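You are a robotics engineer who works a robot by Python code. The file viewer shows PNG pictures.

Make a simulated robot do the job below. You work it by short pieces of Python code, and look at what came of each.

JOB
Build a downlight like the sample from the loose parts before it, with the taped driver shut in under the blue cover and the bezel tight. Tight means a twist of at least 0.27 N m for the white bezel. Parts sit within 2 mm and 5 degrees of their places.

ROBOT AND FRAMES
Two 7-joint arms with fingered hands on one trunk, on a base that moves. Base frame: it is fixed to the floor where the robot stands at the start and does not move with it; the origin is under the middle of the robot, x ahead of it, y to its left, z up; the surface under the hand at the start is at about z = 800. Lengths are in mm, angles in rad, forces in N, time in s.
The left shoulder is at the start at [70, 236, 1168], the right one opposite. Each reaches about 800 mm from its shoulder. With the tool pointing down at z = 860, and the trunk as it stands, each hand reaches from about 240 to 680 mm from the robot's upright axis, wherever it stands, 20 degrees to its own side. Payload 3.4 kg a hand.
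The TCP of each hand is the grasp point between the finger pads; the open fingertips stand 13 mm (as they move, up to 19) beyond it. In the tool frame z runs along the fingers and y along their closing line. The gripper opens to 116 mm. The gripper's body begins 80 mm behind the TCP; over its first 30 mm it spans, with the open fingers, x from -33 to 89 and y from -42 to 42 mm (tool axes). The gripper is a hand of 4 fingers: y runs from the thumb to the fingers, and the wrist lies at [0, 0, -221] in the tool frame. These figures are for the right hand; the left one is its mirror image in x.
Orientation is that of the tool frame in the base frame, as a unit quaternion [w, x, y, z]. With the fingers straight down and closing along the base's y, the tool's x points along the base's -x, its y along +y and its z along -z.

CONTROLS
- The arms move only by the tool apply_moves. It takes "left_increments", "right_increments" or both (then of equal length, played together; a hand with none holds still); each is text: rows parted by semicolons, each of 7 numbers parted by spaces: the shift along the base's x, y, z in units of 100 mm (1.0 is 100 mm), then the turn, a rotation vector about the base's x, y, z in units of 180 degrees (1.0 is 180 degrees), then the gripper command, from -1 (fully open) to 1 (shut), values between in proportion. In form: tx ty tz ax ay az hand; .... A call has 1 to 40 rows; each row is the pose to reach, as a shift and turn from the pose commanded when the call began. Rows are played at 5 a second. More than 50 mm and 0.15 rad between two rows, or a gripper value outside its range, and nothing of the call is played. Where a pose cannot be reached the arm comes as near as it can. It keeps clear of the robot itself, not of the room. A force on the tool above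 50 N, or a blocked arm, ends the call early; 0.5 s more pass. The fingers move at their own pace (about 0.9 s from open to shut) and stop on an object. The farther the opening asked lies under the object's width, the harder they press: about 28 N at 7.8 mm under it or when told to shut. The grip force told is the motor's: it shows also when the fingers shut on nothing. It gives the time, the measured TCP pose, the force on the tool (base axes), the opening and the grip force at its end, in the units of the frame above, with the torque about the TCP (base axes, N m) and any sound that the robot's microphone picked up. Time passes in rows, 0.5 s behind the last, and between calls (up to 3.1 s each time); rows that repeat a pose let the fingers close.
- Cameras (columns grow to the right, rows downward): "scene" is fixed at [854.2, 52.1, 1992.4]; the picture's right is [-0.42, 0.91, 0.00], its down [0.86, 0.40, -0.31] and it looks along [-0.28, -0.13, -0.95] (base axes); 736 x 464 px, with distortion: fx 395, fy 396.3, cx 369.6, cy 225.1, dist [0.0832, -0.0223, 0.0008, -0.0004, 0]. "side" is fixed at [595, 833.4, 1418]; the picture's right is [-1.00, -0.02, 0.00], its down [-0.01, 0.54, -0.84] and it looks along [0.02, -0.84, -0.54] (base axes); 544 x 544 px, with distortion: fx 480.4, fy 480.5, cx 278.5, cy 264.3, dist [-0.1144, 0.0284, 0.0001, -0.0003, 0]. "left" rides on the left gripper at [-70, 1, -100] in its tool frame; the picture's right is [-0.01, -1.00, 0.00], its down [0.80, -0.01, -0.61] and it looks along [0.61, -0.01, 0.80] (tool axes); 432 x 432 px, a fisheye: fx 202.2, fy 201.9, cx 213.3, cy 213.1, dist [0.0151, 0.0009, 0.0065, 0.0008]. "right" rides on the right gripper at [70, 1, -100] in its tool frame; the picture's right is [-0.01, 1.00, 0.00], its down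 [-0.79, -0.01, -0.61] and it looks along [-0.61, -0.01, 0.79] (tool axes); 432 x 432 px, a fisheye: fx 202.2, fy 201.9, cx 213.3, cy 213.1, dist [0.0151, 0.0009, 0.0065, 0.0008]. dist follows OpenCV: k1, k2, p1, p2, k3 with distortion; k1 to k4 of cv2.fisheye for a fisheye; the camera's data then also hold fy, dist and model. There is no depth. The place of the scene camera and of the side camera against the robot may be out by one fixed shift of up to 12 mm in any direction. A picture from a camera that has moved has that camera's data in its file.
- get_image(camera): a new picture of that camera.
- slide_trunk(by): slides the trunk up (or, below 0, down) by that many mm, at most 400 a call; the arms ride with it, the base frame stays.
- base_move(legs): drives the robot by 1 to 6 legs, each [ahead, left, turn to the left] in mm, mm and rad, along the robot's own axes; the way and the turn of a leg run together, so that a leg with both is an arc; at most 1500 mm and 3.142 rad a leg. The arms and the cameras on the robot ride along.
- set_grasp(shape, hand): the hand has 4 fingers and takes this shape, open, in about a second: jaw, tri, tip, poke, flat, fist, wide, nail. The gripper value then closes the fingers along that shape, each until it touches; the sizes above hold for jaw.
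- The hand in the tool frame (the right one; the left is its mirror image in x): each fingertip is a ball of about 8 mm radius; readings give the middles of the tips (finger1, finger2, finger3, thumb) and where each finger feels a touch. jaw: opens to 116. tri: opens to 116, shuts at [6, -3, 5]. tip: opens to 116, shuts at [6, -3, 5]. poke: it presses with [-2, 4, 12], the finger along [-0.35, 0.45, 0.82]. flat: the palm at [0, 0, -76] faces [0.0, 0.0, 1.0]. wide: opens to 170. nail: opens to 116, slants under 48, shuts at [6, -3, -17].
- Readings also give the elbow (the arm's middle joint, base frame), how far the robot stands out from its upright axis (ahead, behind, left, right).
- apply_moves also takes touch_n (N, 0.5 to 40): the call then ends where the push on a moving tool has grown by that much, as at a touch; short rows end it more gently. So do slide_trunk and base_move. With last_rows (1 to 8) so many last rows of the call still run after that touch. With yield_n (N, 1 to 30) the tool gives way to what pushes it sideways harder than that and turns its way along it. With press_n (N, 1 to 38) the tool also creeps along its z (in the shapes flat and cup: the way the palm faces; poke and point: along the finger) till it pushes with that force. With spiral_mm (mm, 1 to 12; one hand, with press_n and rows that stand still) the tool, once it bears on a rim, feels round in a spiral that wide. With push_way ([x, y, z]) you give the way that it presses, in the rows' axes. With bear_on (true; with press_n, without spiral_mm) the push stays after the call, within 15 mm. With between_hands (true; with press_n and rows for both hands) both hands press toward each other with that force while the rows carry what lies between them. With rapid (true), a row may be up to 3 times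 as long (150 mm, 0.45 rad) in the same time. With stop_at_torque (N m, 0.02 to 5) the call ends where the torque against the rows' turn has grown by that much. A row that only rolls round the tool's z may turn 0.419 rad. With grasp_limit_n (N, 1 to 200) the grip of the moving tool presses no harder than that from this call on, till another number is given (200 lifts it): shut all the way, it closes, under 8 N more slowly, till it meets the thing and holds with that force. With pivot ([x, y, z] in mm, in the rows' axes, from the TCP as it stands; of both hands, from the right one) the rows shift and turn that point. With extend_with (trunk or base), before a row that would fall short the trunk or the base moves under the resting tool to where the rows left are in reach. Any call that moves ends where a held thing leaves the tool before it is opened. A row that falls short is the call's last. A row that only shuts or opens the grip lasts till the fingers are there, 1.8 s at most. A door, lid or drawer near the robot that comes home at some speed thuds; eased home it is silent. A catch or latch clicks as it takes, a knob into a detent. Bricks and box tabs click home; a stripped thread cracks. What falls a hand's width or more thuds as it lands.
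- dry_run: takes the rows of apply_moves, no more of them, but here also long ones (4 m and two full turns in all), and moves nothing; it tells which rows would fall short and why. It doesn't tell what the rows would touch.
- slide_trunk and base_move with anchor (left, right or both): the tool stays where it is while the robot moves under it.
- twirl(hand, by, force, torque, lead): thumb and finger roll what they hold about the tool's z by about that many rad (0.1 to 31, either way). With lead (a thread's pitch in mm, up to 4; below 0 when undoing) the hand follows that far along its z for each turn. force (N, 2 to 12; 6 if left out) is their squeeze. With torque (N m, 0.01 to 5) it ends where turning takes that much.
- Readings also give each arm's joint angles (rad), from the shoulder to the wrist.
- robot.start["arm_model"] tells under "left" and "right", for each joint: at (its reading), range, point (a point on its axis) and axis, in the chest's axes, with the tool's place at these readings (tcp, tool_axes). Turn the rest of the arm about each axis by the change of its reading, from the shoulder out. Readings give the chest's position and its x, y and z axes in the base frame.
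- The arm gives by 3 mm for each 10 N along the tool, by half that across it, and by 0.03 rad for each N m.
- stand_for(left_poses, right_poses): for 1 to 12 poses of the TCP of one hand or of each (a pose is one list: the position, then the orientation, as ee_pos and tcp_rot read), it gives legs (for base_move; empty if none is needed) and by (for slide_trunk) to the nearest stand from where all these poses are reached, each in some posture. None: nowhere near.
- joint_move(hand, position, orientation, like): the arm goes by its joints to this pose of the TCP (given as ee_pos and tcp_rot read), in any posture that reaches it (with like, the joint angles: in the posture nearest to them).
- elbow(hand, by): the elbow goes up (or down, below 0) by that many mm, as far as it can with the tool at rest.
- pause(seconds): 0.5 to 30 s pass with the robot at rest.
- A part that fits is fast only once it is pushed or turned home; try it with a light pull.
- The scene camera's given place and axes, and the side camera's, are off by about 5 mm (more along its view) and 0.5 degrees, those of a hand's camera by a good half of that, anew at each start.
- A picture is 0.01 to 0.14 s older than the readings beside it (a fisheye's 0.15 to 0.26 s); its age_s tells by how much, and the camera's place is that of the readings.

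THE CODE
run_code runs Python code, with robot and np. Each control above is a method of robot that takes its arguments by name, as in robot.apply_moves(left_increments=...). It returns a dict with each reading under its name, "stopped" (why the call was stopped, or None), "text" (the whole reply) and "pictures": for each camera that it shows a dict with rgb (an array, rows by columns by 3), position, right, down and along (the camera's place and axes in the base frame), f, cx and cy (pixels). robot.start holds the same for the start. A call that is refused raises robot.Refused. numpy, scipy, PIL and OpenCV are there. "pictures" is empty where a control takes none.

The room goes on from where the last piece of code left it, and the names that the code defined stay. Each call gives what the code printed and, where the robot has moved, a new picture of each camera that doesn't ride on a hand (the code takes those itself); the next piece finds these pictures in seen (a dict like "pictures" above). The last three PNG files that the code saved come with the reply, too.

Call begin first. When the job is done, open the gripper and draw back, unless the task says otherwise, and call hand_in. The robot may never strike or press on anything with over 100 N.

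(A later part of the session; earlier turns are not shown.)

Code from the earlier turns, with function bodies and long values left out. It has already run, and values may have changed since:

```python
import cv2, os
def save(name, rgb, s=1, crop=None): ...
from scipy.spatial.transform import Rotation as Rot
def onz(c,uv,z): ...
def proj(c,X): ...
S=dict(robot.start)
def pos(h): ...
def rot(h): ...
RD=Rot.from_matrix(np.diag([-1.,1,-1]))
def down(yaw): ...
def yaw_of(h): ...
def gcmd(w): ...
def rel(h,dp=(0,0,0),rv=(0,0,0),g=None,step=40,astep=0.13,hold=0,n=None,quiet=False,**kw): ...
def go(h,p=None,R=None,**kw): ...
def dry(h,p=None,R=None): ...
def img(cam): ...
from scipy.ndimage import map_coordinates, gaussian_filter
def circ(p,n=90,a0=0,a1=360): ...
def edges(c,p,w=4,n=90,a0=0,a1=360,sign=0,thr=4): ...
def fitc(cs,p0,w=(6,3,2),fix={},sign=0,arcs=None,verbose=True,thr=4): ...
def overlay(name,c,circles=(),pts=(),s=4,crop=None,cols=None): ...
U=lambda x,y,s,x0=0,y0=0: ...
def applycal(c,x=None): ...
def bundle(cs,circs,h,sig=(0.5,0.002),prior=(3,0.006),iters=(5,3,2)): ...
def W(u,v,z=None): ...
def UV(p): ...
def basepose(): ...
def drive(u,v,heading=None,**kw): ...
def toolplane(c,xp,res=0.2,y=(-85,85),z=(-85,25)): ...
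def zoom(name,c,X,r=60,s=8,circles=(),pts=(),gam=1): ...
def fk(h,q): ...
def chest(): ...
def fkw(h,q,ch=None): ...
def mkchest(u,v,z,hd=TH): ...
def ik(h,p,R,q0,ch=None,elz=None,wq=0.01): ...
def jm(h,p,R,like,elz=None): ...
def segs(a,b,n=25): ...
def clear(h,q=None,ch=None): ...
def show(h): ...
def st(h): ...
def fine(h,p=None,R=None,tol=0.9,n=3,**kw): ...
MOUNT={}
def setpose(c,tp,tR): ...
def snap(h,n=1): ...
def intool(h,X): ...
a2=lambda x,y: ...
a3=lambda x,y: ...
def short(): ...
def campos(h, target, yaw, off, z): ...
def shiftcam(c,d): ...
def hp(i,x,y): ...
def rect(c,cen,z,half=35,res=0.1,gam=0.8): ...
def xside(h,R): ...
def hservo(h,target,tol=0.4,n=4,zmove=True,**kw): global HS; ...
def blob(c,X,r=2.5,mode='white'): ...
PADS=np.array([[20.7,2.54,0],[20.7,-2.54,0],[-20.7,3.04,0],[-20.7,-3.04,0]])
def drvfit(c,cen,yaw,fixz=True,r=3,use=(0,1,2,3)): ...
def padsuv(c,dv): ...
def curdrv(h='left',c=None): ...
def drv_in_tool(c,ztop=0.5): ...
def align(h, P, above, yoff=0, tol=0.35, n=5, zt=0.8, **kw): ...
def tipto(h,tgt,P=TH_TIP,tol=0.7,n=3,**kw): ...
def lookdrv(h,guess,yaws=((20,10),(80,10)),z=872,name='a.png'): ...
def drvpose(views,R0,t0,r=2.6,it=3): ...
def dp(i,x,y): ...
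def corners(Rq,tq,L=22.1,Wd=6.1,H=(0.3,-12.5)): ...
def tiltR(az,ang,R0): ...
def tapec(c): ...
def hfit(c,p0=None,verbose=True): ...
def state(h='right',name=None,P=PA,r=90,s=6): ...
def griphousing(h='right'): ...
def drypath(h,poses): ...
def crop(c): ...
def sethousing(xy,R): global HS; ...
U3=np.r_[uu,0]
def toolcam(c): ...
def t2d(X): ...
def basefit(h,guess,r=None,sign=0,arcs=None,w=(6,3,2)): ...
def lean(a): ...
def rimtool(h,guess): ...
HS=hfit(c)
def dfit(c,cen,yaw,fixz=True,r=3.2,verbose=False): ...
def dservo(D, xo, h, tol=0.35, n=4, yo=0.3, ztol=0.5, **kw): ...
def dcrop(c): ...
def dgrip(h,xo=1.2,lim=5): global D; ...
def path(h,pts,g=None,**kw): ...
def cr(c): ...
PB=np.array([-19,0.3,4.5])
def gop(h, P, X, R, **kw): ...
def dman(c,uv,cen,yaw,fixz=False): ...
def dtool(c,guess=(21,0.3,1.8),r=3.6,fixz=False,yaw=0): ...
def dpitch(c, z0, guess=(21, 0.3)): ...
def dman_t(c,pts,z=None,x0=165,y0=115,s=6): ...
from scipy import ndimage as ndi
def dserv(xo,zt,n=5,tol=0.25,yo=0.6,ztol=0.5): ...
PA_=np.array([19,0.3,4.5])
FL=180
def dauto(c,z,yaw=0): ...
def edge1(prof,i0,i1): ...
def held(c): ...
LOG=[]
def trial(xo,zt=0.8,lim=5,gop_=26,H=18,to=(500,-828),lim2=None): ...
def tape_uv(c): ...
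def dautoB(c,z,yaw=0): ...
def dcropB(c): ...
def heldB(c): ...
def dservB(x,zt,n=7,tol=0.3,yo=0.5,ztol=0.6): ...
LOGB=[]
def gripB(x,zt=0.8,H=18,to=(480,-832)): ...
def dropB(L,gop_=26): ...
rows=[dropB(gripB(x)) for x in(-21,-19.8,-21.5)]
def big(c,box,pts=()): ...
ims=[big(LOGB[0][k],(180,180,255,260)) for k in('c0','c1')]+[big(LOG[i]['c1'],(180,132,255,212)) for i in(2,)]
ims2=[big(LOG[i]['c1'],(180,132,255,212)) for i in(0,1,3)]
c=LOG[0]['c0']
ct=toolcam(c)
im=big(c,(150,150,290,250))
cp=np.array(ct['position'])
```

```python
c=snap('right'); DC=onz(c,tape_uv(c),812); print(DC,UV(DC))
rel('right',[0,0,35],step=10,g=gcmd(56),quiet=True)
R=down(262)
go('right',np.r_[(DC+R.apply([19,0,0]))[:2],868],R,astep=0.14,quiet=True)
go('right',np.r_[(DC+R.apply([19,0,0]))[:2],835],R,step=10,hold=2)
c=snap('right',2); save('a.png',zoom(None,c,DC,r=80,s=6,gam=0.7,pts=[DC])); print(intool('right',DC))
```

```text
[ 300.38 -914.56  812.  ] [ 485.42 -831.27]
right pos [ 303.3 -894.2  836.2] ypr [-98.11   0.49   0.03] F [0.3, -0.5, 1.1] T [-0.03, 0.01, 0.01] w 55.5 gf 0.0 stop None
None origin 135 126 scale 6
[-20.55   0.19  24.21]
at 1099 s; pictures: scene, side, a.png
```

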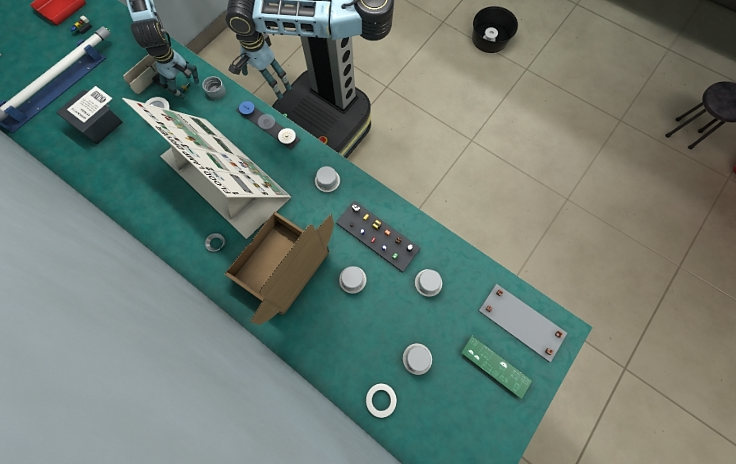

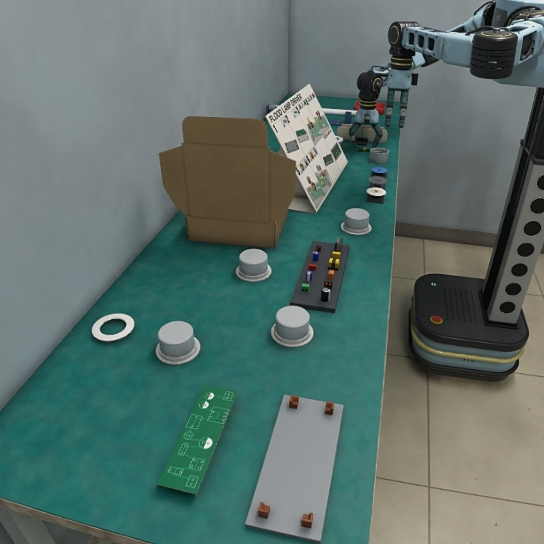

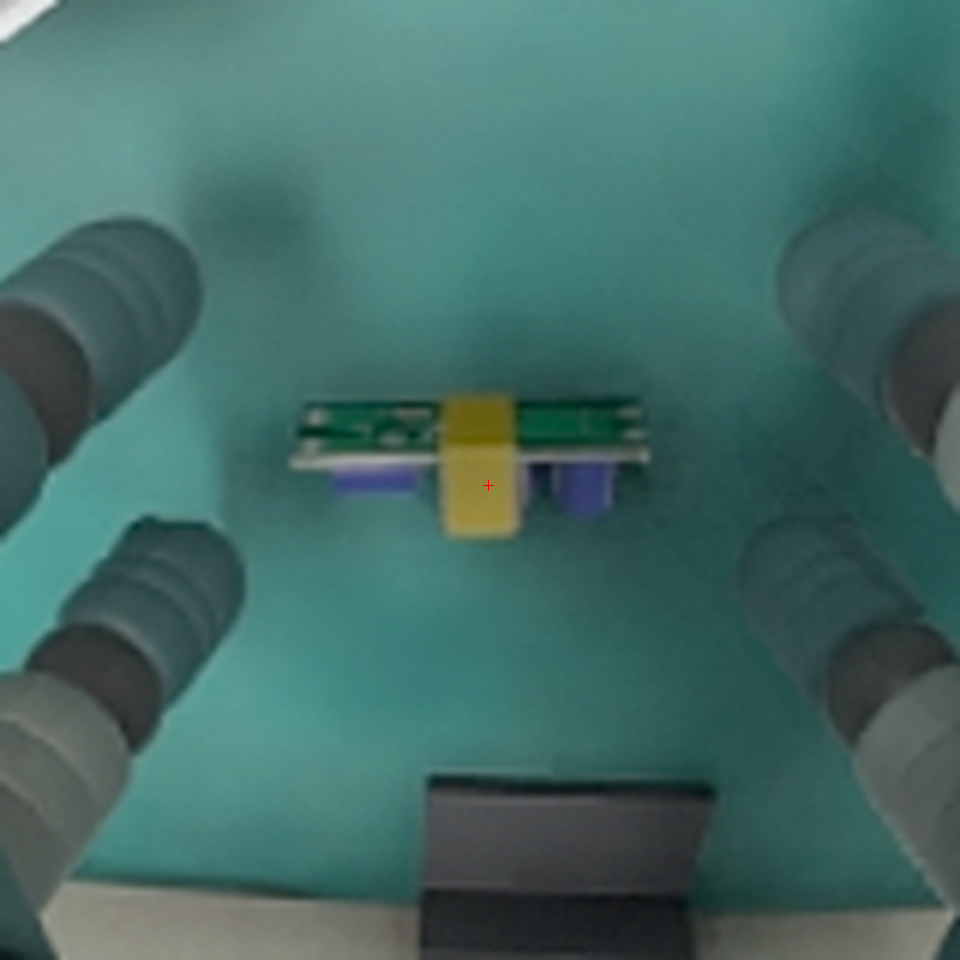

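```python
def reorient(c,e1,e2,t1,t2,az=202):
    e1,e2=onz(c,e1,811.8),onz(c,e2,811.8); t1,t2=onz(c,t1,812),onz(c,t2,812)
    a,b=intool('right',e1),intool('right',e2); dy=np.arctan2(b[0]-a[0],b[1]-a[1]); print('len',np.linalg.norm(e2-e1),'dyaw',np.degrees(dy))
    X=pos('right')+rot('right').apply([intool('right',(t1+t2)/2)[0],(a[1]+b[1])/2,0]); R=down(yaw_of('right')[0]+np.degrees(dy))
    go('right',np.r_[(X-R.apply([-19,0.5,0]))[:2],820],R,step=5,hold=1,g=gcmd(54),quiet=True)
    rel('right',[0,0,-9],step=0.7,touch_n=1.5,quiet=True)
    rel('right',[0,0,-0.5],g=1,hold=6,grasp_limit_n=5); print(S.get('right_touch'))
    rel('right',[0,0,12],step=3,hold=1); c1=snap('right')
    if S.get('stopped'): return c1,c1
    Rr=tiltR(az,64,down(az))
    gop('right',PB,W(490,-825,868),rot('right'),step=10,hold=0)
    gop('right',PB,W(500,-810,865),down(az),astep=0.12,hold=0)
    gop('right',PB,W(520,-800,850),Rr,astep=0.08)
    gop('right',PB,W(520,-800,818),Rr,step=6,touch_n=3)
    rel('right',[0,0,-9],step=0.7,touch_n=1.5,quiet=True)
    rel('right',[0,0,1],g=gcmd(54),hold=4,quiet=True)
    rel('right',[0,0,30],step=6,hold=1,quiet=True)
    c2=snap('right')
    gop('right',PB,W(500,-810,875),Rr,step=10,hold=0)
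    gop('right',PB,W(490,-810,875),down(az),astep=0.1,hold=0)
    return c1,c2
c1,c2=reorient(c,U(292,463,6,135,126),U(650,456,6,135,126),U(480,446,6,135,126),U(482,536,6,135,126))
save('a.png',np.hstack([overlay(None,c,s=2) for c in(c1,c2)]))
```

```text
len 45.17978114305192 dyaw 1.1202977004939547
right pos [ 300.4 -896.3  815.2] ypr [-96.97   0.    -0.  ] F [1.2, -0.9, 3.7] T [0.06, -0.04, -0.01] w 8.9 gf 0.1 stop None
[[18.0, 9.8, 14.3], None, None, None]
right pos [ 297.8 -898.4  824.2] ypr [-96.97   0.09  -0.08] F [0.4, -0.8, -0.5] T [-0.01, -0.01, 0.0] w 8.5 gf 4.8 stop None
right pos [ 309.7 -889.2  874.4] ypr [-96.97   0.09  -0.08] F [0.8, 1.1, -0.4] T [0.0, -0.01, -0.01] w 8.5 gf 5.0 stop None
right pos [ 336.3 -888.4  870.2] ypr [-158.21   -0.13   -0.09] F [0.4, 0.8, -1.0] T [-0.03, -0.02, 0.01] w 8.5 gf 5.2 stop None
right pos [ 344.3 -891.9  867.8] ypr [-136.7   -56.6    37.72] F [0.9, -0.6, -0.2] T [-0.03, -0.01, -0.01] w 8.4 gf 5.3 stop None
right pos [ 345.3 -887.2  838.3] ypr [-137.78  -56.85   37.32] F [0.5, -0.2, 0.0] T [0.02, 0.03, -0.05] w 8.4 gf 4.5 stop None
right pos [ 324.8 -894.6  894.3] ypr [-137.4   -56.27   37.51] F [-0.4, 0.9, -0.2] T [-0.01, 0.02, -0.04] w 53.6 gf 0.1 stop None
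right pos [ 325.3 -887.3  879. ] ypr [-157.74    0.11   -0.02] F [-0.5, -0.1, 0.0] T [-0.03, -0.01, 0.01] w 53.5 gf 0.0 stop None
at 1127 s; pictures: scene, side, a.png
```

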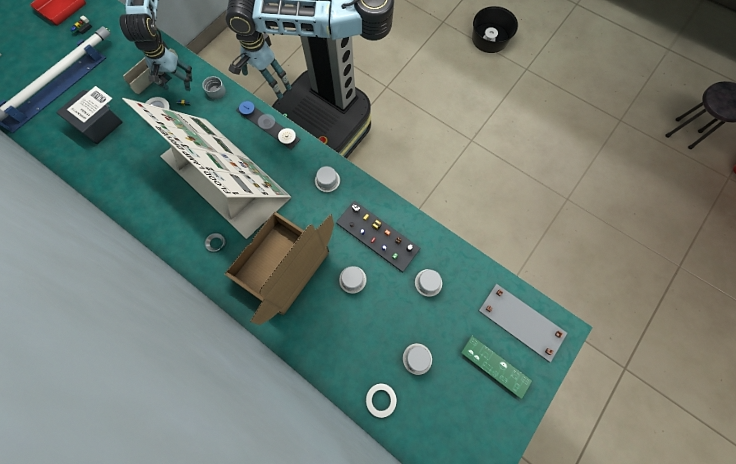

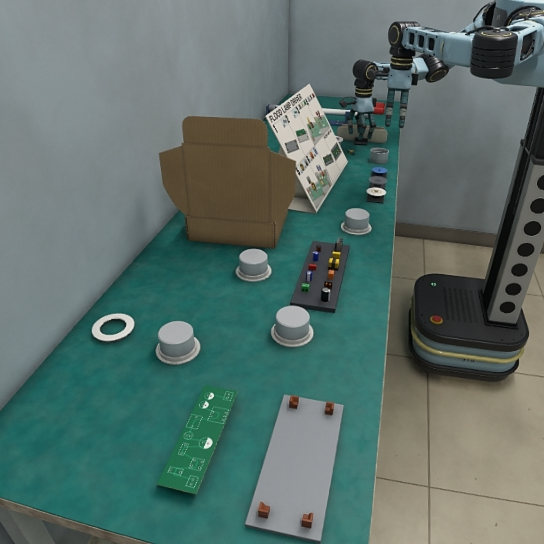

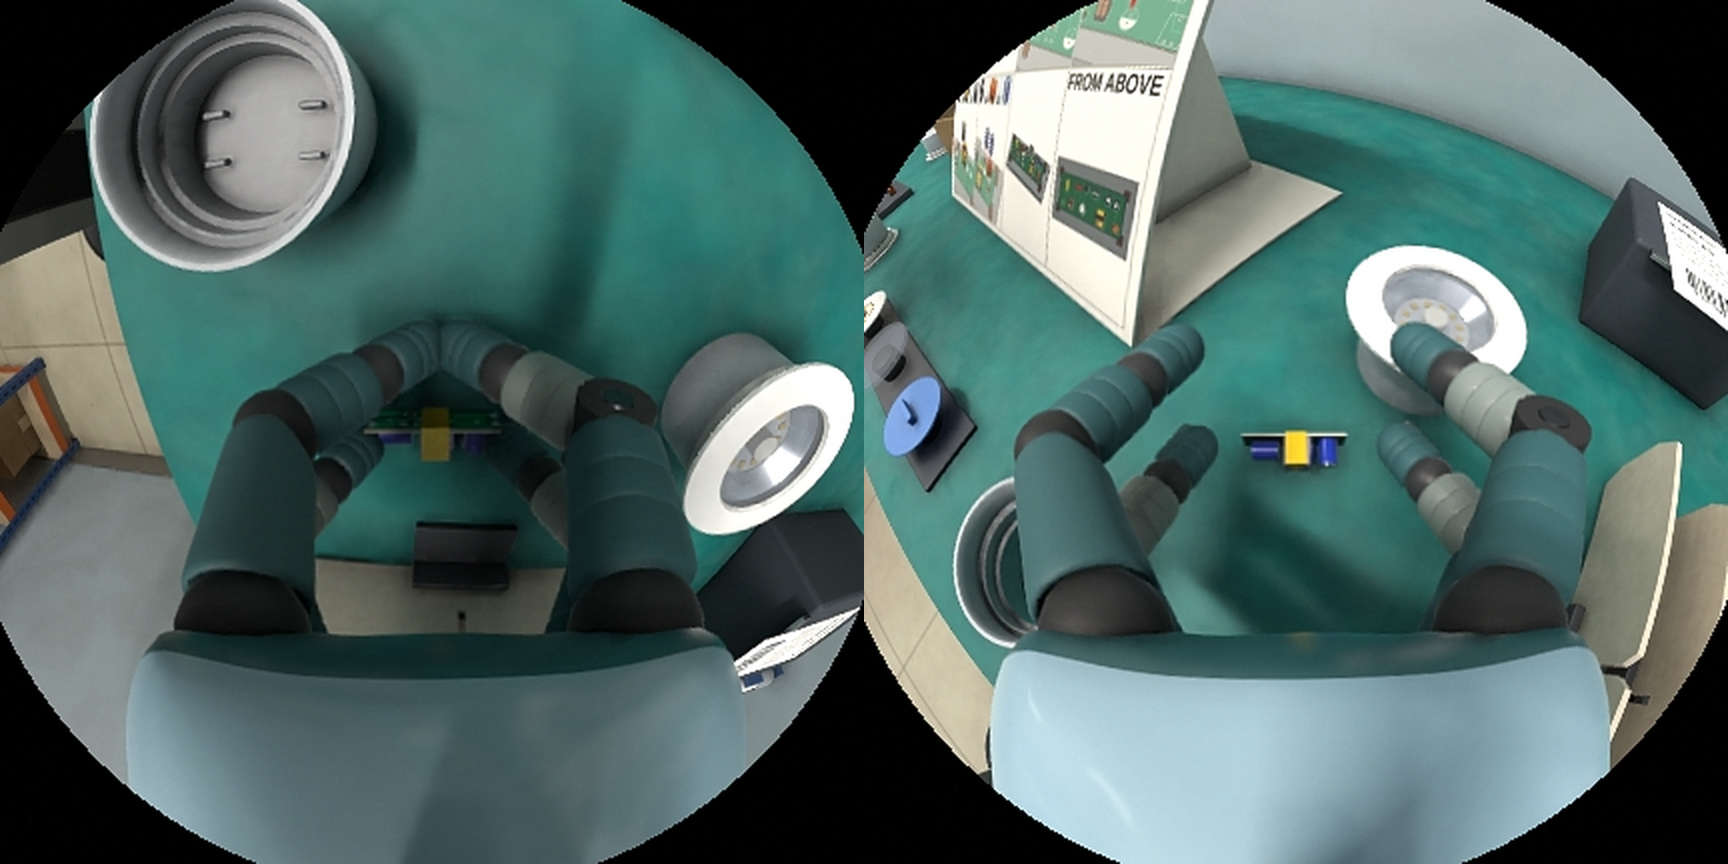

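```python
DC=onz(c2,np.array([(1296-864)/2,448/2]),812); print(UV(DC)); R=down(202)
go('right',np.r_[(DC+R.apply([19,0,0]))[:2]-U3[:2]*6,868],R,astep=0.14,quiet=True,g=gcmd(50))
c=snap('right',2); DC=onz(c,tape_uv(c),812); print(UV(DC),'A at',UV(DC+R.apply([38,0,0])),'A right tip',UV(DC+R.apply([38,35,0])),UV(DC+R.apply([38,50,0])))
save('a.png',np.hstack([overlay(None,c,s=2),zoom(None,c,DC,r=72,s=6,gam=0.7,pts=[DC])]))
```

```text
[ 528.37 -792.66]
[ 531.94 -789.84] A at [ 563.41 -768.54] A right tip [ 583.03 -797.52] [ 591.44 -809.94]
None origin 145 100 scale 6
at 1127 s; pictures: scene, side, a.png
```

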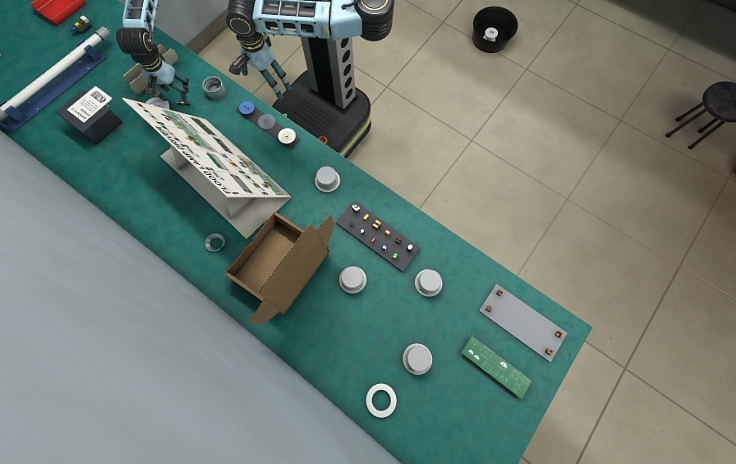

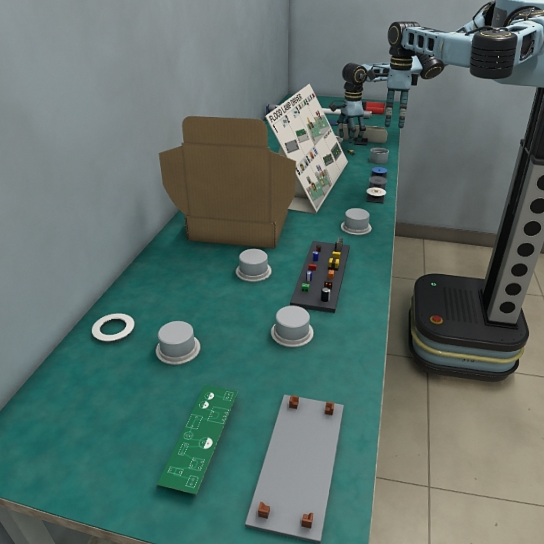

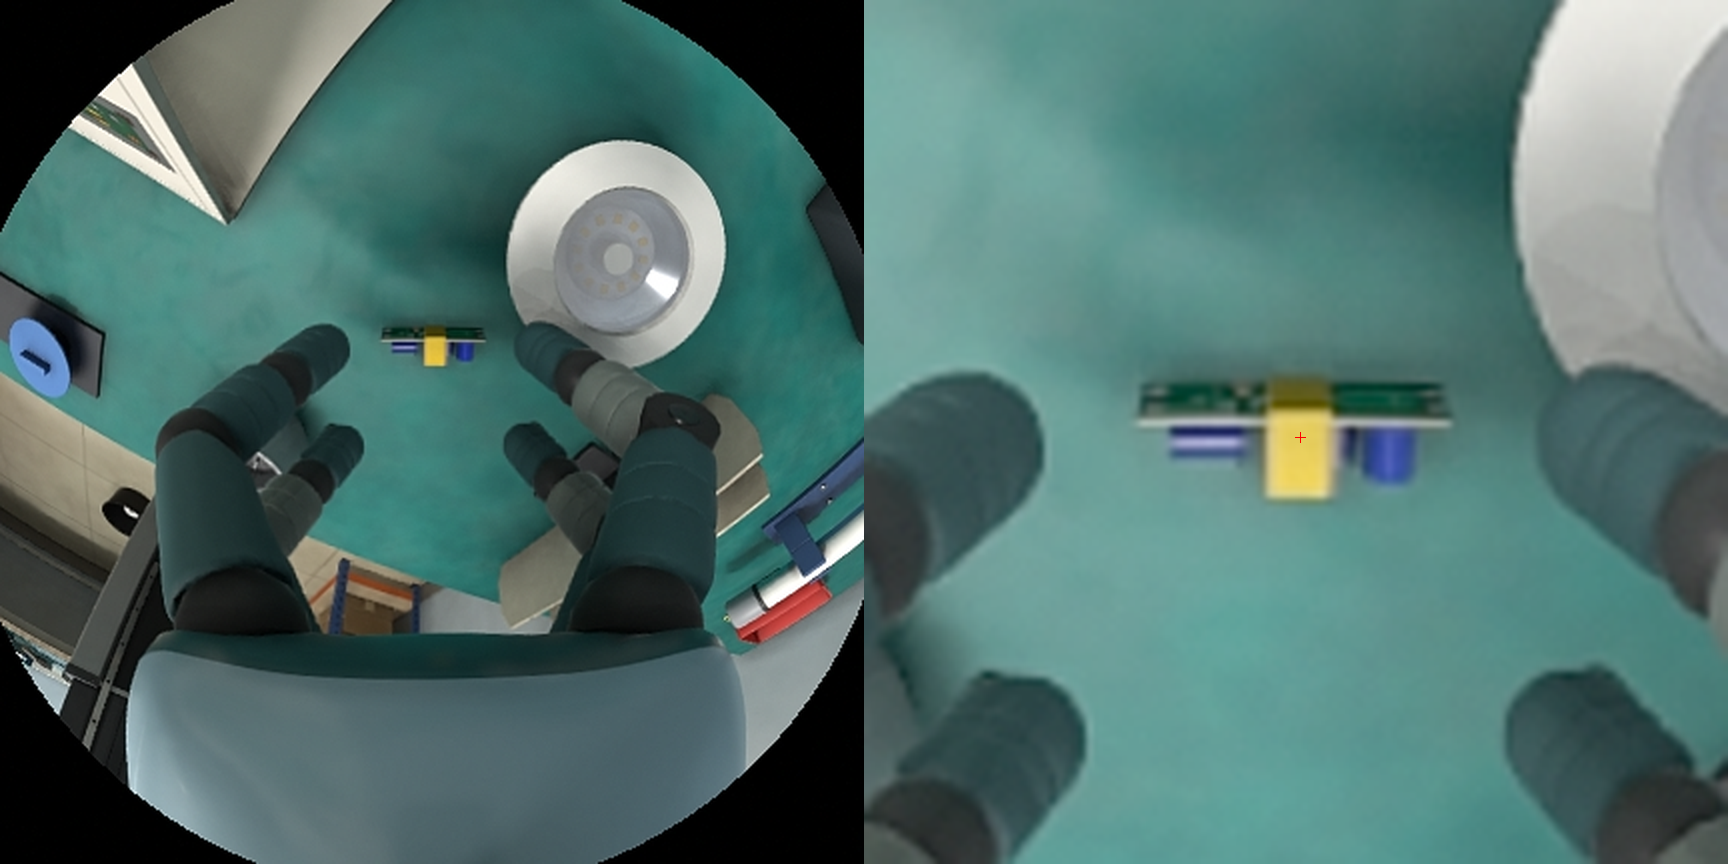

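```python
DC=onz(c,U(1300-864,460,6,145,100),812); R=down(112)
go('right',np.r_[(DC-R.apply([17.3,0.5,0]))[:2],868],R,astep=0.14,g=gcmd(26),quiet=True)
go('right',np.r_[(DC-R.apply([17.3,0.5,0]))[:2],830],R,step=8,hold=2,touch_n=2)
c=snap('right'); t=intool('right',onz(c,tape_uv(c),812)); print(t); ims=[dcrop(c)]
rel('right',np.r_[rot('right').apply([t[0]-17.3,t[1]-0.5,0])[:2],-12],step=4,touch_n=2,quiet=True)
rel('right',[0,0,-7],step=0.7,touch_n=1.5)
rel('right',g=1,hold=5,grasp_limit_n=5); print(S.get('right_touch')); ims.append(dcrop(snap('right')))
rel('right',[0,0,5],step=2.5)
gop('right',PA_,W(495,-822,815),down(112),step=6); ims.append(dcrop(snap('right')))
rel('right',[0,0,-9],step=0.8,touch_n=1.5); rel('right',g=gcmd(28),hold=3,quiet=True); rel('right',[0,0,50],step=10,hold=1,quiet=True)
c=snap('right'); DC=onz(c,tape_uv(c),812); print(UV(DC)); ims.append(dcrop(c)); save('a.png',np.hstack(ims)[::1,::1][:,:1990] if False else np.hstack([i[::2,::2] for i in ims]))
```

```text
right pos [ 345.5 -868.7  830.4] ypr [111.76  -0.03  -0.16] F [0.7, 0.5, 0.1] T [0.02, 0.0, -0.01] w 27.1 gf 0.1 stop None
[17.82 -0.57 18.45]
right pos [ 347.3 -869.1  814. ] ypr [111.76  -0.03  -0.16] F [1.0, 0.0, 0.2] T [0.02, -0.03, -0.01] w 27.1 gf 0.0 stop stopped in row 10 (right hand): the force on the tool changed by as much as was asked; the commanded pose now lies on the row's line, as far along as the tool got
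right pos [ 347.1 -869.   814.1] ypr [111.76  -0.03  -0.16] F [0.0, 0.2, -0.8] T [0.04, -0.01, 0.03] w 7.8 gf 5.1 stop None
[[18.6, 5.9, 3.9], None, None, [19.0, -8.1, 3.8]]
right pos [ 346.7 -868.8  819.1] ypr [111.6   -0.13  -0.22] F [-0.1, 0.4, -0.4] T [-0.02, -0.02, -0.02] w 7.9 gf 4.9 stop None
right pos [ 303.  -889.3  820.4] ypr [112.27  -0.03   0.25] F [-0.2, 0.7, -0.2] T [-0.01, 0.0, -0.02] w 7.9 gf 5.0 stop None
right pos [ 304.4 -891.3  814.1] ypr [112.27   0.13   0.22] F [0.4, -0.4, -1.2] T [-0.02, 0.01, 0.0] w 7.9 gf 5.1 stop stopped in row 12 (right hand): the force on the tool changed by as much as was asked; the commanded pose now lies on the row's line, as far along as the tool got
[ 493.78 -818.86]
at 1147 s; pictures: scene, side, a.png
```

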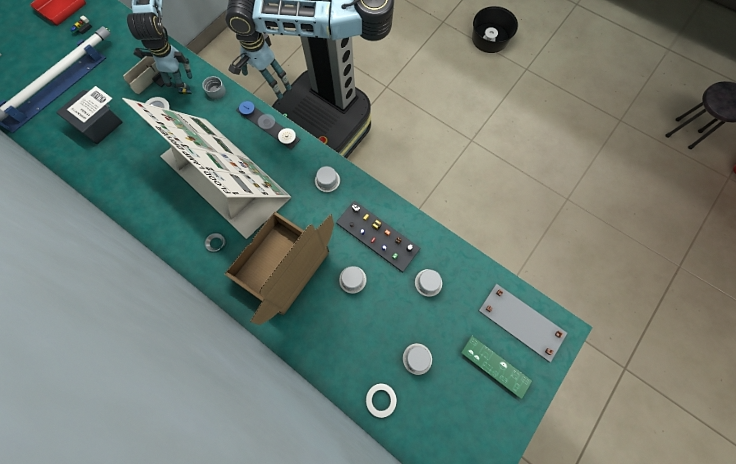

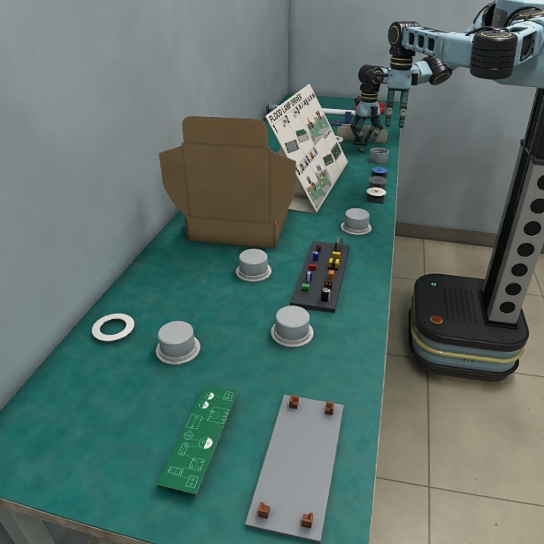

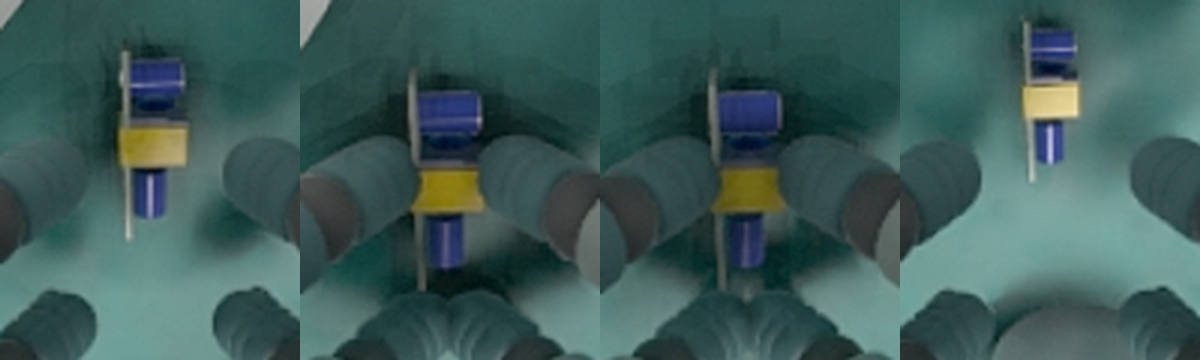

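```python
R=down(202)
go('right',np.r_[(DC+R.apply([19,0,0]))[:2],866],R,astep=0.14,quiet=True,g=gcmd(50),hold=2)
c=snap('right',2); SMP=fitc([c],[424,-924.7,842,42],fix={3:42},w=(8,4,2),arcs=[(90,300)]); print(UV(SMP)); DC=onz(c,tape_uv(c),812)
print('gap to sample',np.linalg.norm((DC+R.apply([38,45,0]))[:2]-SMP[:2])-52)
go('right',np.r_[(DC+R.apply([19,0,0]))[:2],838],R,step=6,hold=2,touch_n=2)
c=snap('right',2); save('a.png',np.hstack([overlay(None,c,s=2,circles=[SMP]),zoom(None,c,DC,r=72,s=6,gam=0.7,pts=[DC])]))
```

```text
fit [ 423.06 -923.63  841.91   42.  ] med px [0.1] [90]
[ 607.27 -814.42]
gap to sample 8.964154783987496
right pos [ 328.  -898.7  836. ] ypr [-157.99   -0.09    0.13] F [-0.7, 0.8, 0.6] T [-0.02, 0.0, 0.0] w 49.2 gf 0.0 stop None
None origin 142 132 scale 6
at 1152 s; pictures: scene, side, a.png
```

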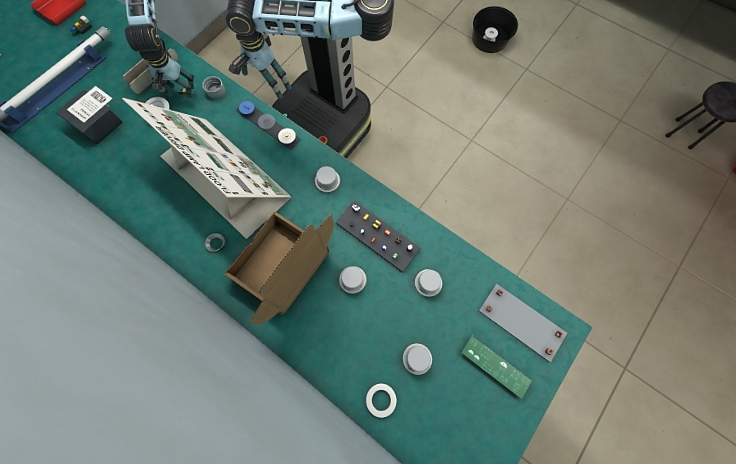

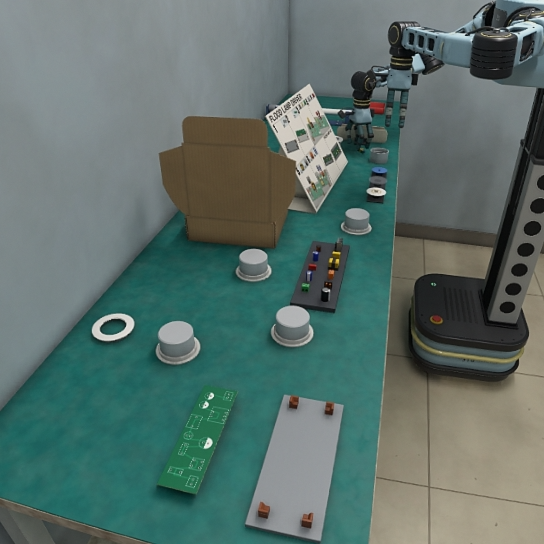

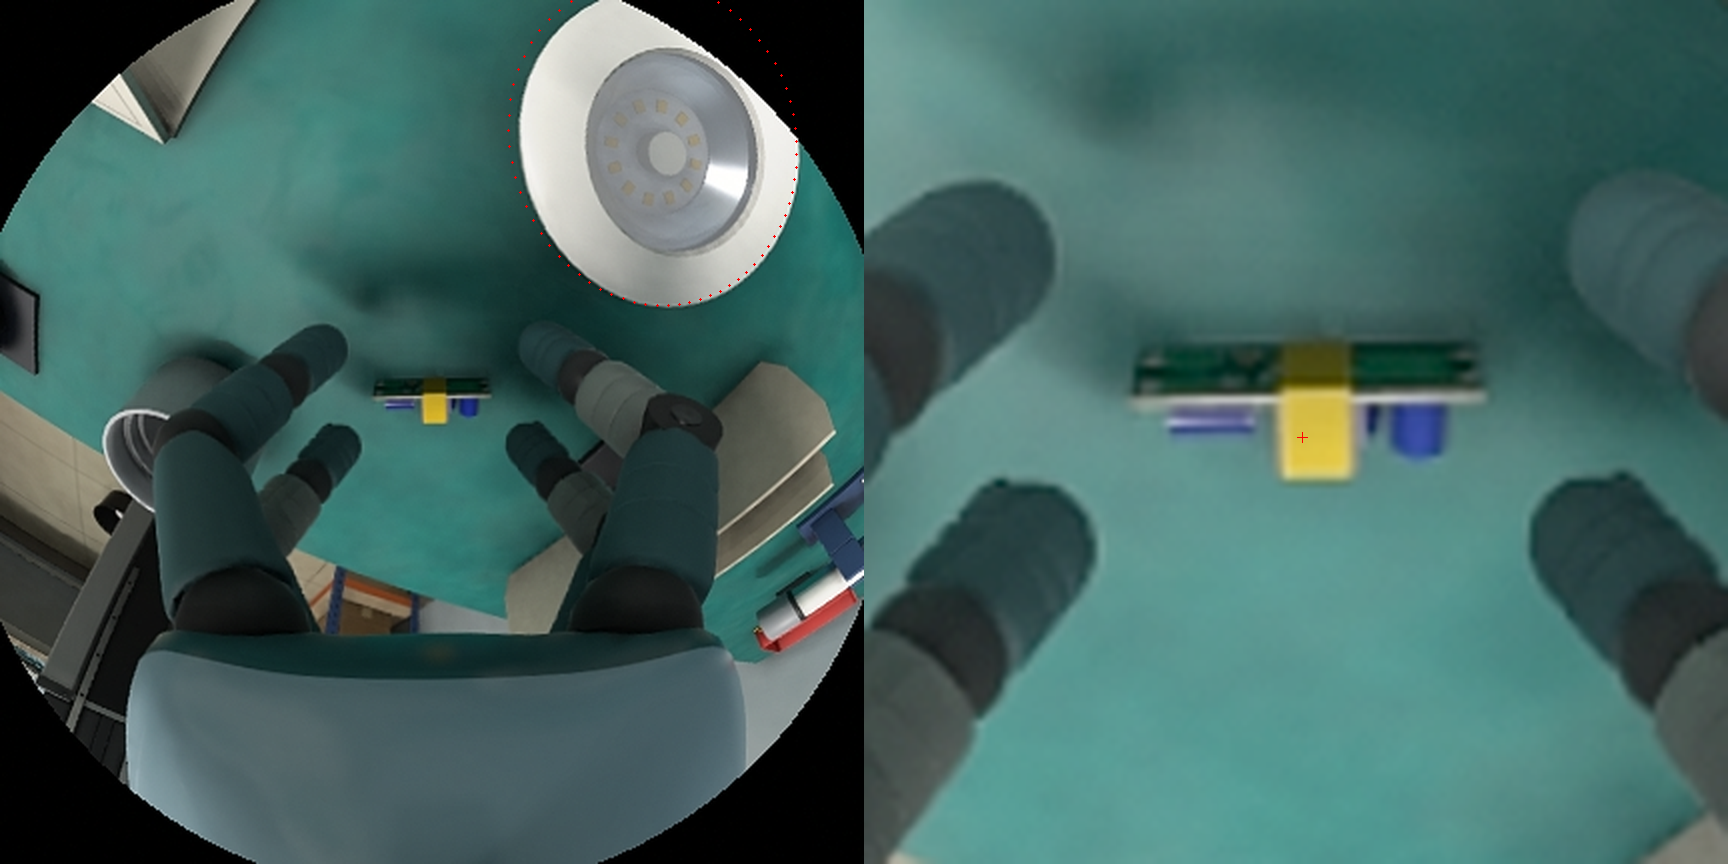

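```python
def reorient(c,e1,e2,t1,t2,az=202):
    e1,e2=onz(c,e1,811.8),onz(c,e2,811.8); t1,t2=onz(c,t1,812),onz(c,t2,812)
    a,b=intool('right',e1),intool('right',e2); dy=np.arctan2(b[0]-a[0],b[1]-a[1]); print('len',np.linalg.norm(e2-e1),'dyaw',np.degrees(dy))
    X=pos('right')+rot('right').apply([intool('right',(t1+t2)/2)[0],(a[1]+b[1])/2,0]); R=down(yaw_of('right')[0]+np.degrees(dy))
    go('right',np.r_[(X-R.apply([-20,0.5,0]))[:2],820],R,step=5,hold=1,g=gcmd(50),quiet=True,touch_n=2)
    rel('right',[0,0,-9],step=0.7,touch_n=1.5,quiet=True)
    rel('right',[0,0,0],g=1,hold=6,grasp_limit_n=5); print(S.get('right_touch'))
    rel('right',[0,0,12],step=3,hold=1); c1=snap('right')
    if S.get('stopped'): return c1,c1
    Rr=tiltR(az,66,down(az))
    gop('right',PB,W(490,-825,868),rot('right'),step=10,hold=0)
    gop('right',PB,W(500,-810,865),down(az),astep=0.12,hold=0)
    gop('right',PB,W(517,-800,850),Rr,astep=0.08)
    gop('right',PB,W(517,-800,815),Rr,step=6,touch_n=3)
    rel('right',[0,0,-13],step=0.6,touch_n=1.5); print(pos('right')+rot('right').apply(PB),S.get('right_touch'))
    rel('right',[0,0,-0.4],g=gcmd(50),hold=4,quiet=True)
    rel('right',[0,0,30],step=6,hold=1,quiet=True)
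    c2=snap('right')
    gop('right',PB,W(500,-810,875),Rr,step=10,hold=0)
    gop('right',PB,W(490,-810,875),down(az),astep=0.1,hold=0)
    return c1,c2
c1,c2=reorient(c,U(1133-864,403,6,142,132),U(1486-864,396,6,142,132),U(1316-864,388,6,142,132),U(1317-864,479,6,142,132))
save('a.png',np.hstack([overlay(None,c,s=2) for c in(c1,c2)]))
```

```text
len 43.83306925383049 dyaw 0.8924525306366462
right pos [ 330.9 -896.7  812.8] ypr [-157.4    -0.11    0.02] F [-0.3, -0.5, -0.6] T [-0.01, 0.01, 0.0] w 11.5 gf 4.4 stop None
[None, [-17.7, 18.7, 3.7], [-18.0, -18.3, 4.9], None]
right pos [ 328.7 -898.   824. ] ypr [-157.51   -0.22    0.04] F [0.1, -0.8, 0.1] T [0.04, -0.01, 0.01] w 11.5 gf 5.1 stop None
right pos [ 324.6 -900.9  872.7] ypr [-157.51   -0.11    0.02] F [-1.1, -0.5, 0.5] T [0.0, 0.0, 0.01] w 11.5 gf 5.3 stop None
right pos [ 337.3 -890.   871.7] ypr [-157.99    0.13    0.09] F [0.1, 0.1, 0.2] T [0.03, 0.04, -0.03] w 11.5 gf 5.0 stop None
right pos [ 340.7 -890.3  868.8] ypr [-135.21  -58.2    39.98] F [0.4, -0.4, -0.3] T [-0.02, -0.01, -0.02] w 11.5 gf 5.1 stop None
right pos [ 340.1 -886.7  834.5] ypr [-135.16  -58.11   39.95] F [-1.4, 0.1, 0.5] T [-0.01, -0.03, 0.03] w 11.5 gf 4.6 stop None
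right pos [ 339.7 -887.1  825.8] ypr [-135.19  -57.98   40.  ] F [-0.8, 1.1, 0.5] T [-0.03, 0.0, -0.04] w 11.5 gf 5.4 stop stopped in row 15 (right hand): the force on the tool changed by as much as was asked; the commanded pose now lies on the row's line, as far along as the tool got
[ 336.48 -888.76  806.61] [None, [-18.3, 19.2, 4.6], [-17.6, -18.7, 5.2], None]
right pos [ 323.  -896.   895.1] ypr [-135.23  -57.57   40.3 ] F [-0.3, 0.7, 0.1] T [0.05, 0.01, -0.03] w 49.5 gf 0.1 stop None
right pos [ 328.6 -887.1  878.7] ypr [-158.1    0.    -0. ] F [0.1, 0.2, 0.0] T [0.0, -0.02, 0.02] w 49.5 gf 0.0 stop None
at 1181 s; pictures: scene, side, a.png
```

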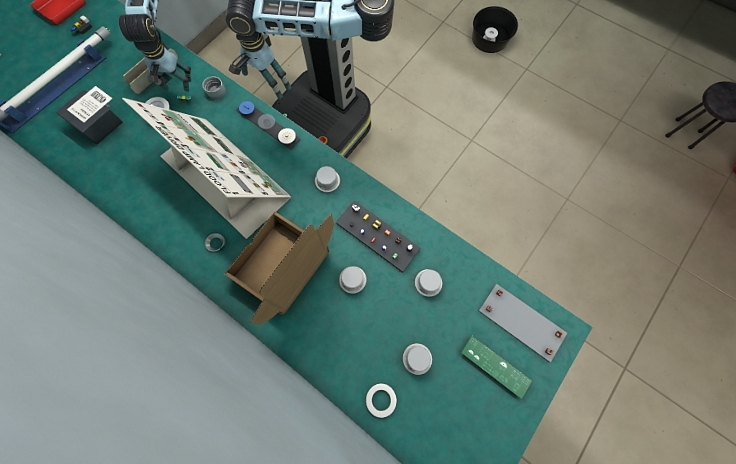

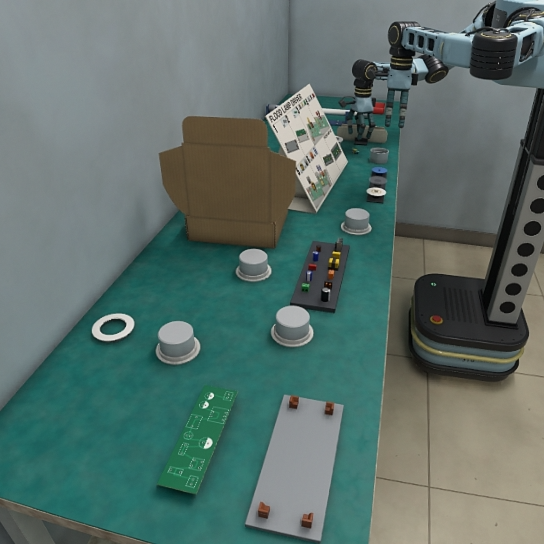

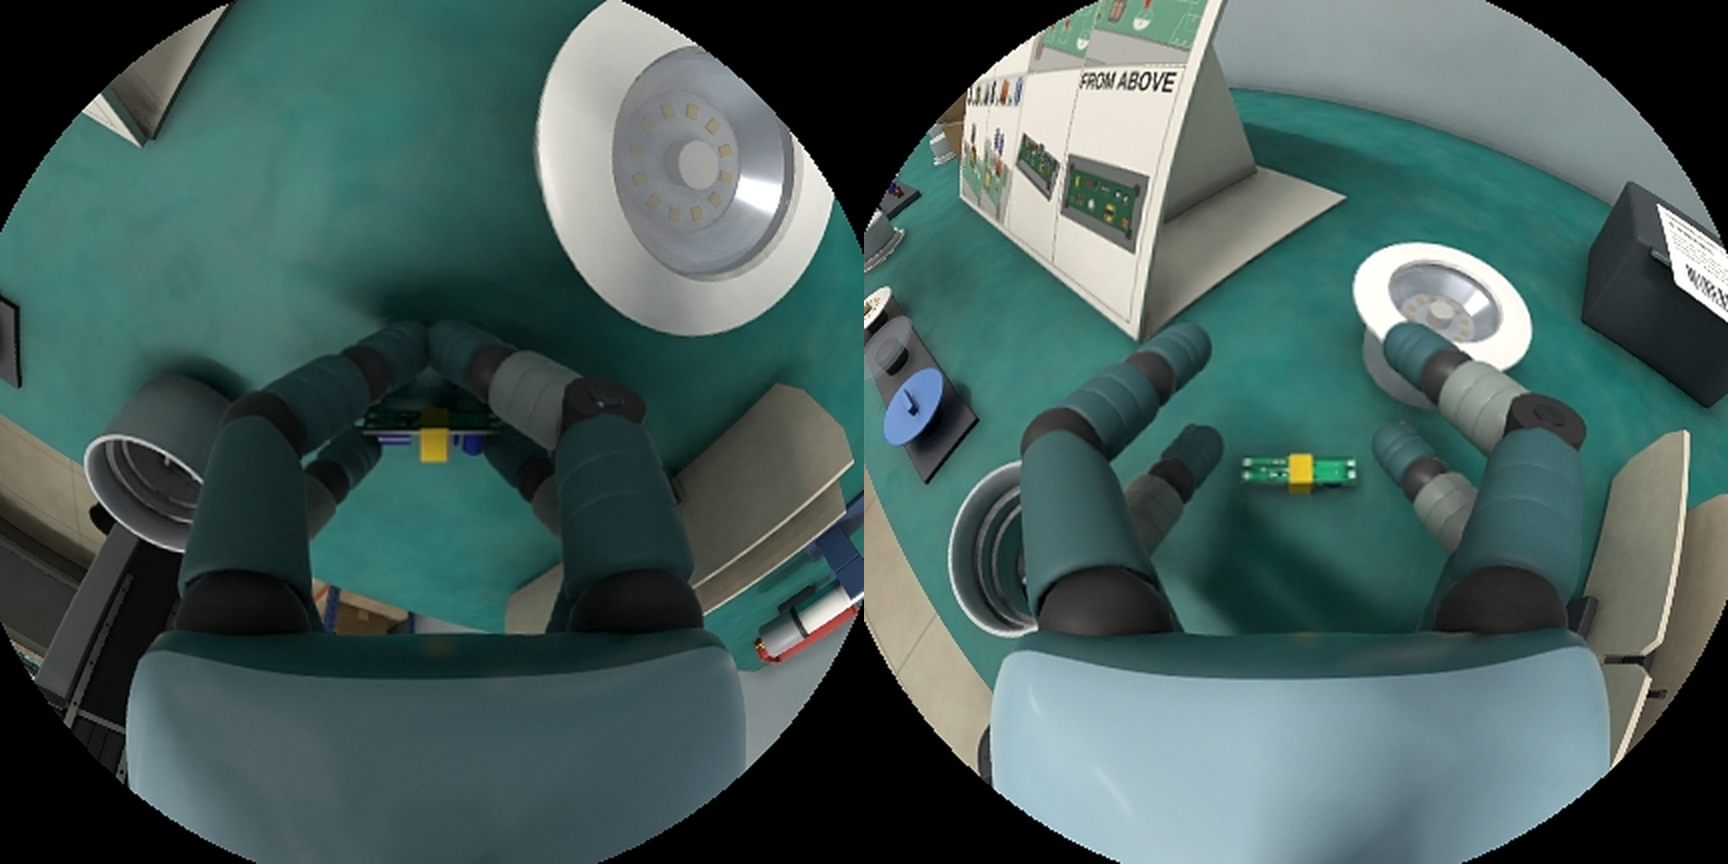

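```python
DP=onz(c2,np.array([(1300-864)/2,469/2]),813.5); print(UV(DP))
R=down(168.2)
go('right',np.r_[(HS[:3]-R.apply([18.5,0.6,0]))[:2],872],R,astep=0.14,quiet=True)
rel('right',g=1,hold=8,grasp_limit_n=1); print(S['right_fingertips'])
def hserv(x,y,z,n=4,tol=0.35,ztol=0.8,quiet=False,**kw):
    global HS
    for i in range(n+1):
        c=snap('right',2); hs=hfit(c,verbose=False); t=intool('right',hs[:3]); e=t-[x,y,z]; HS[:2]=hs[:2]
        if not quiet: print('  rim in tool',t,'world',hs[:3])
        if (abs(e[0])<tol and abs(e[1])<tol and abs(e[2])<ztol) or i==n: break
        if abs(e[2])<ztol: e[2]=0
        r=rel('right',rot('right').apply(e),step=2 if abs(e[2])<14 else 5,hold=2,quiet=True,**kw)
        if r['stopped']: show('right'); c=snap('right',2); hs=hfit(c,verbose=False); t=intool('right',hs[:3]); print('  rim in tool',t,'world',hs[:3]); break
    return c,t
c,t=hserv(18.5,0.6,17)
rel('right',[0,0,-19],step=1,touch_n=2,hold=2); c,t=hserv(18.5,0.6,-2,n=0); print(S['right_fingertips'])
for k in range(3):
    rel('right',rot('right').apply([1.2,0,0]),step=1,hold=2); c,t=hserv(18.5,0.6,-2,n=0)
ct=toolcam(c); save('a.png',zoom(None,ct,t2d(t),r=90,s=6,gam=0.7,circles=[np.r_[t2d(t),32.5]]))
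```

```text
[ 515.39 -799.14]
right pos [ 241.3 -805.7  872.8] ypr [168.52  -0.44  -0.16] F [0.8, 0.8, -0.1] T [-0.01, 0.02, 0.03] w 1.4 gf 0.8 stop None
[[19.3, 8.6, 5.3], [-20.2, 10.4, 4.0], [-18.5, -13.4, 3.9], [17.8, -5.4, 3.7]]
  rim in tool [20.09  1.14 32.46] world [ 261.01 -810.9   840.5 ]
  rim in tool [17.41  0.96 17.38] world [ 260.17 -810.48  840.83]
  rim in tool [17.82  0.61 16.61] world [ 262.12 -811.95  839.8 ]
  rim in tool [18.34  1.34 17.01] world [ 261.69 -810.98  840.81]
  rim in tool [18.9   1.32 17.74] world [ 260.75 -811.27  839.98]
right pos [ 243.1 -807.2  838.7] ypr [168.52  -0.33  -0.15] F [0.0, 0.3, 0.4] T [-0.01, 0.0, 0.0] w 1.4 gf 0.9 stop None
  rim in tool [18.35  0.37 -1.16] world [ 261.   -811.21  839.97]
[[19.3, 8.6, 5.3], [-20.2, 10.4, 4.0], [-18.5, -13.4, 3.9], [17.8, -5.4, 3.7]]
right pos [ 244.8 -807.9  838.7] ypr [168.52  -0.33  -0.15] F [-1.1, -0.3, -0.3] T [-0.01, -0.02, 0.03] w 1.4 gf 1.1 stop None
  rim in tool [17.09  0.35 -1.81] world [ 261.47 -811.64  840.61]
right pos [ 244.9 -807.9  838.7] ypr [168.52  -0.32  -0.26] F [-1.1, -1.3, 0.3] T [-0.01, 0.0, 0.0] w 1.4 gf 1.0 stop None
  rim in tool [17.17  0.23 -1.92] world [ 261.67 -811.53  840.73]
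right pos [ 245.3 -808.1  837.9] ypr [168.52  -0.32  -0.26] F [-0.9, -0.2, -0.6] T [-0.03, 0.02, 0.03] w 1.4 gf 1.2 stop None
  rim in tool [17.04 -0.04 -2.38] world [ 262.   -811.44  840.39]
None origin 125 88 scale 6
at 1197 s; pictures: scene, side, a.png
```

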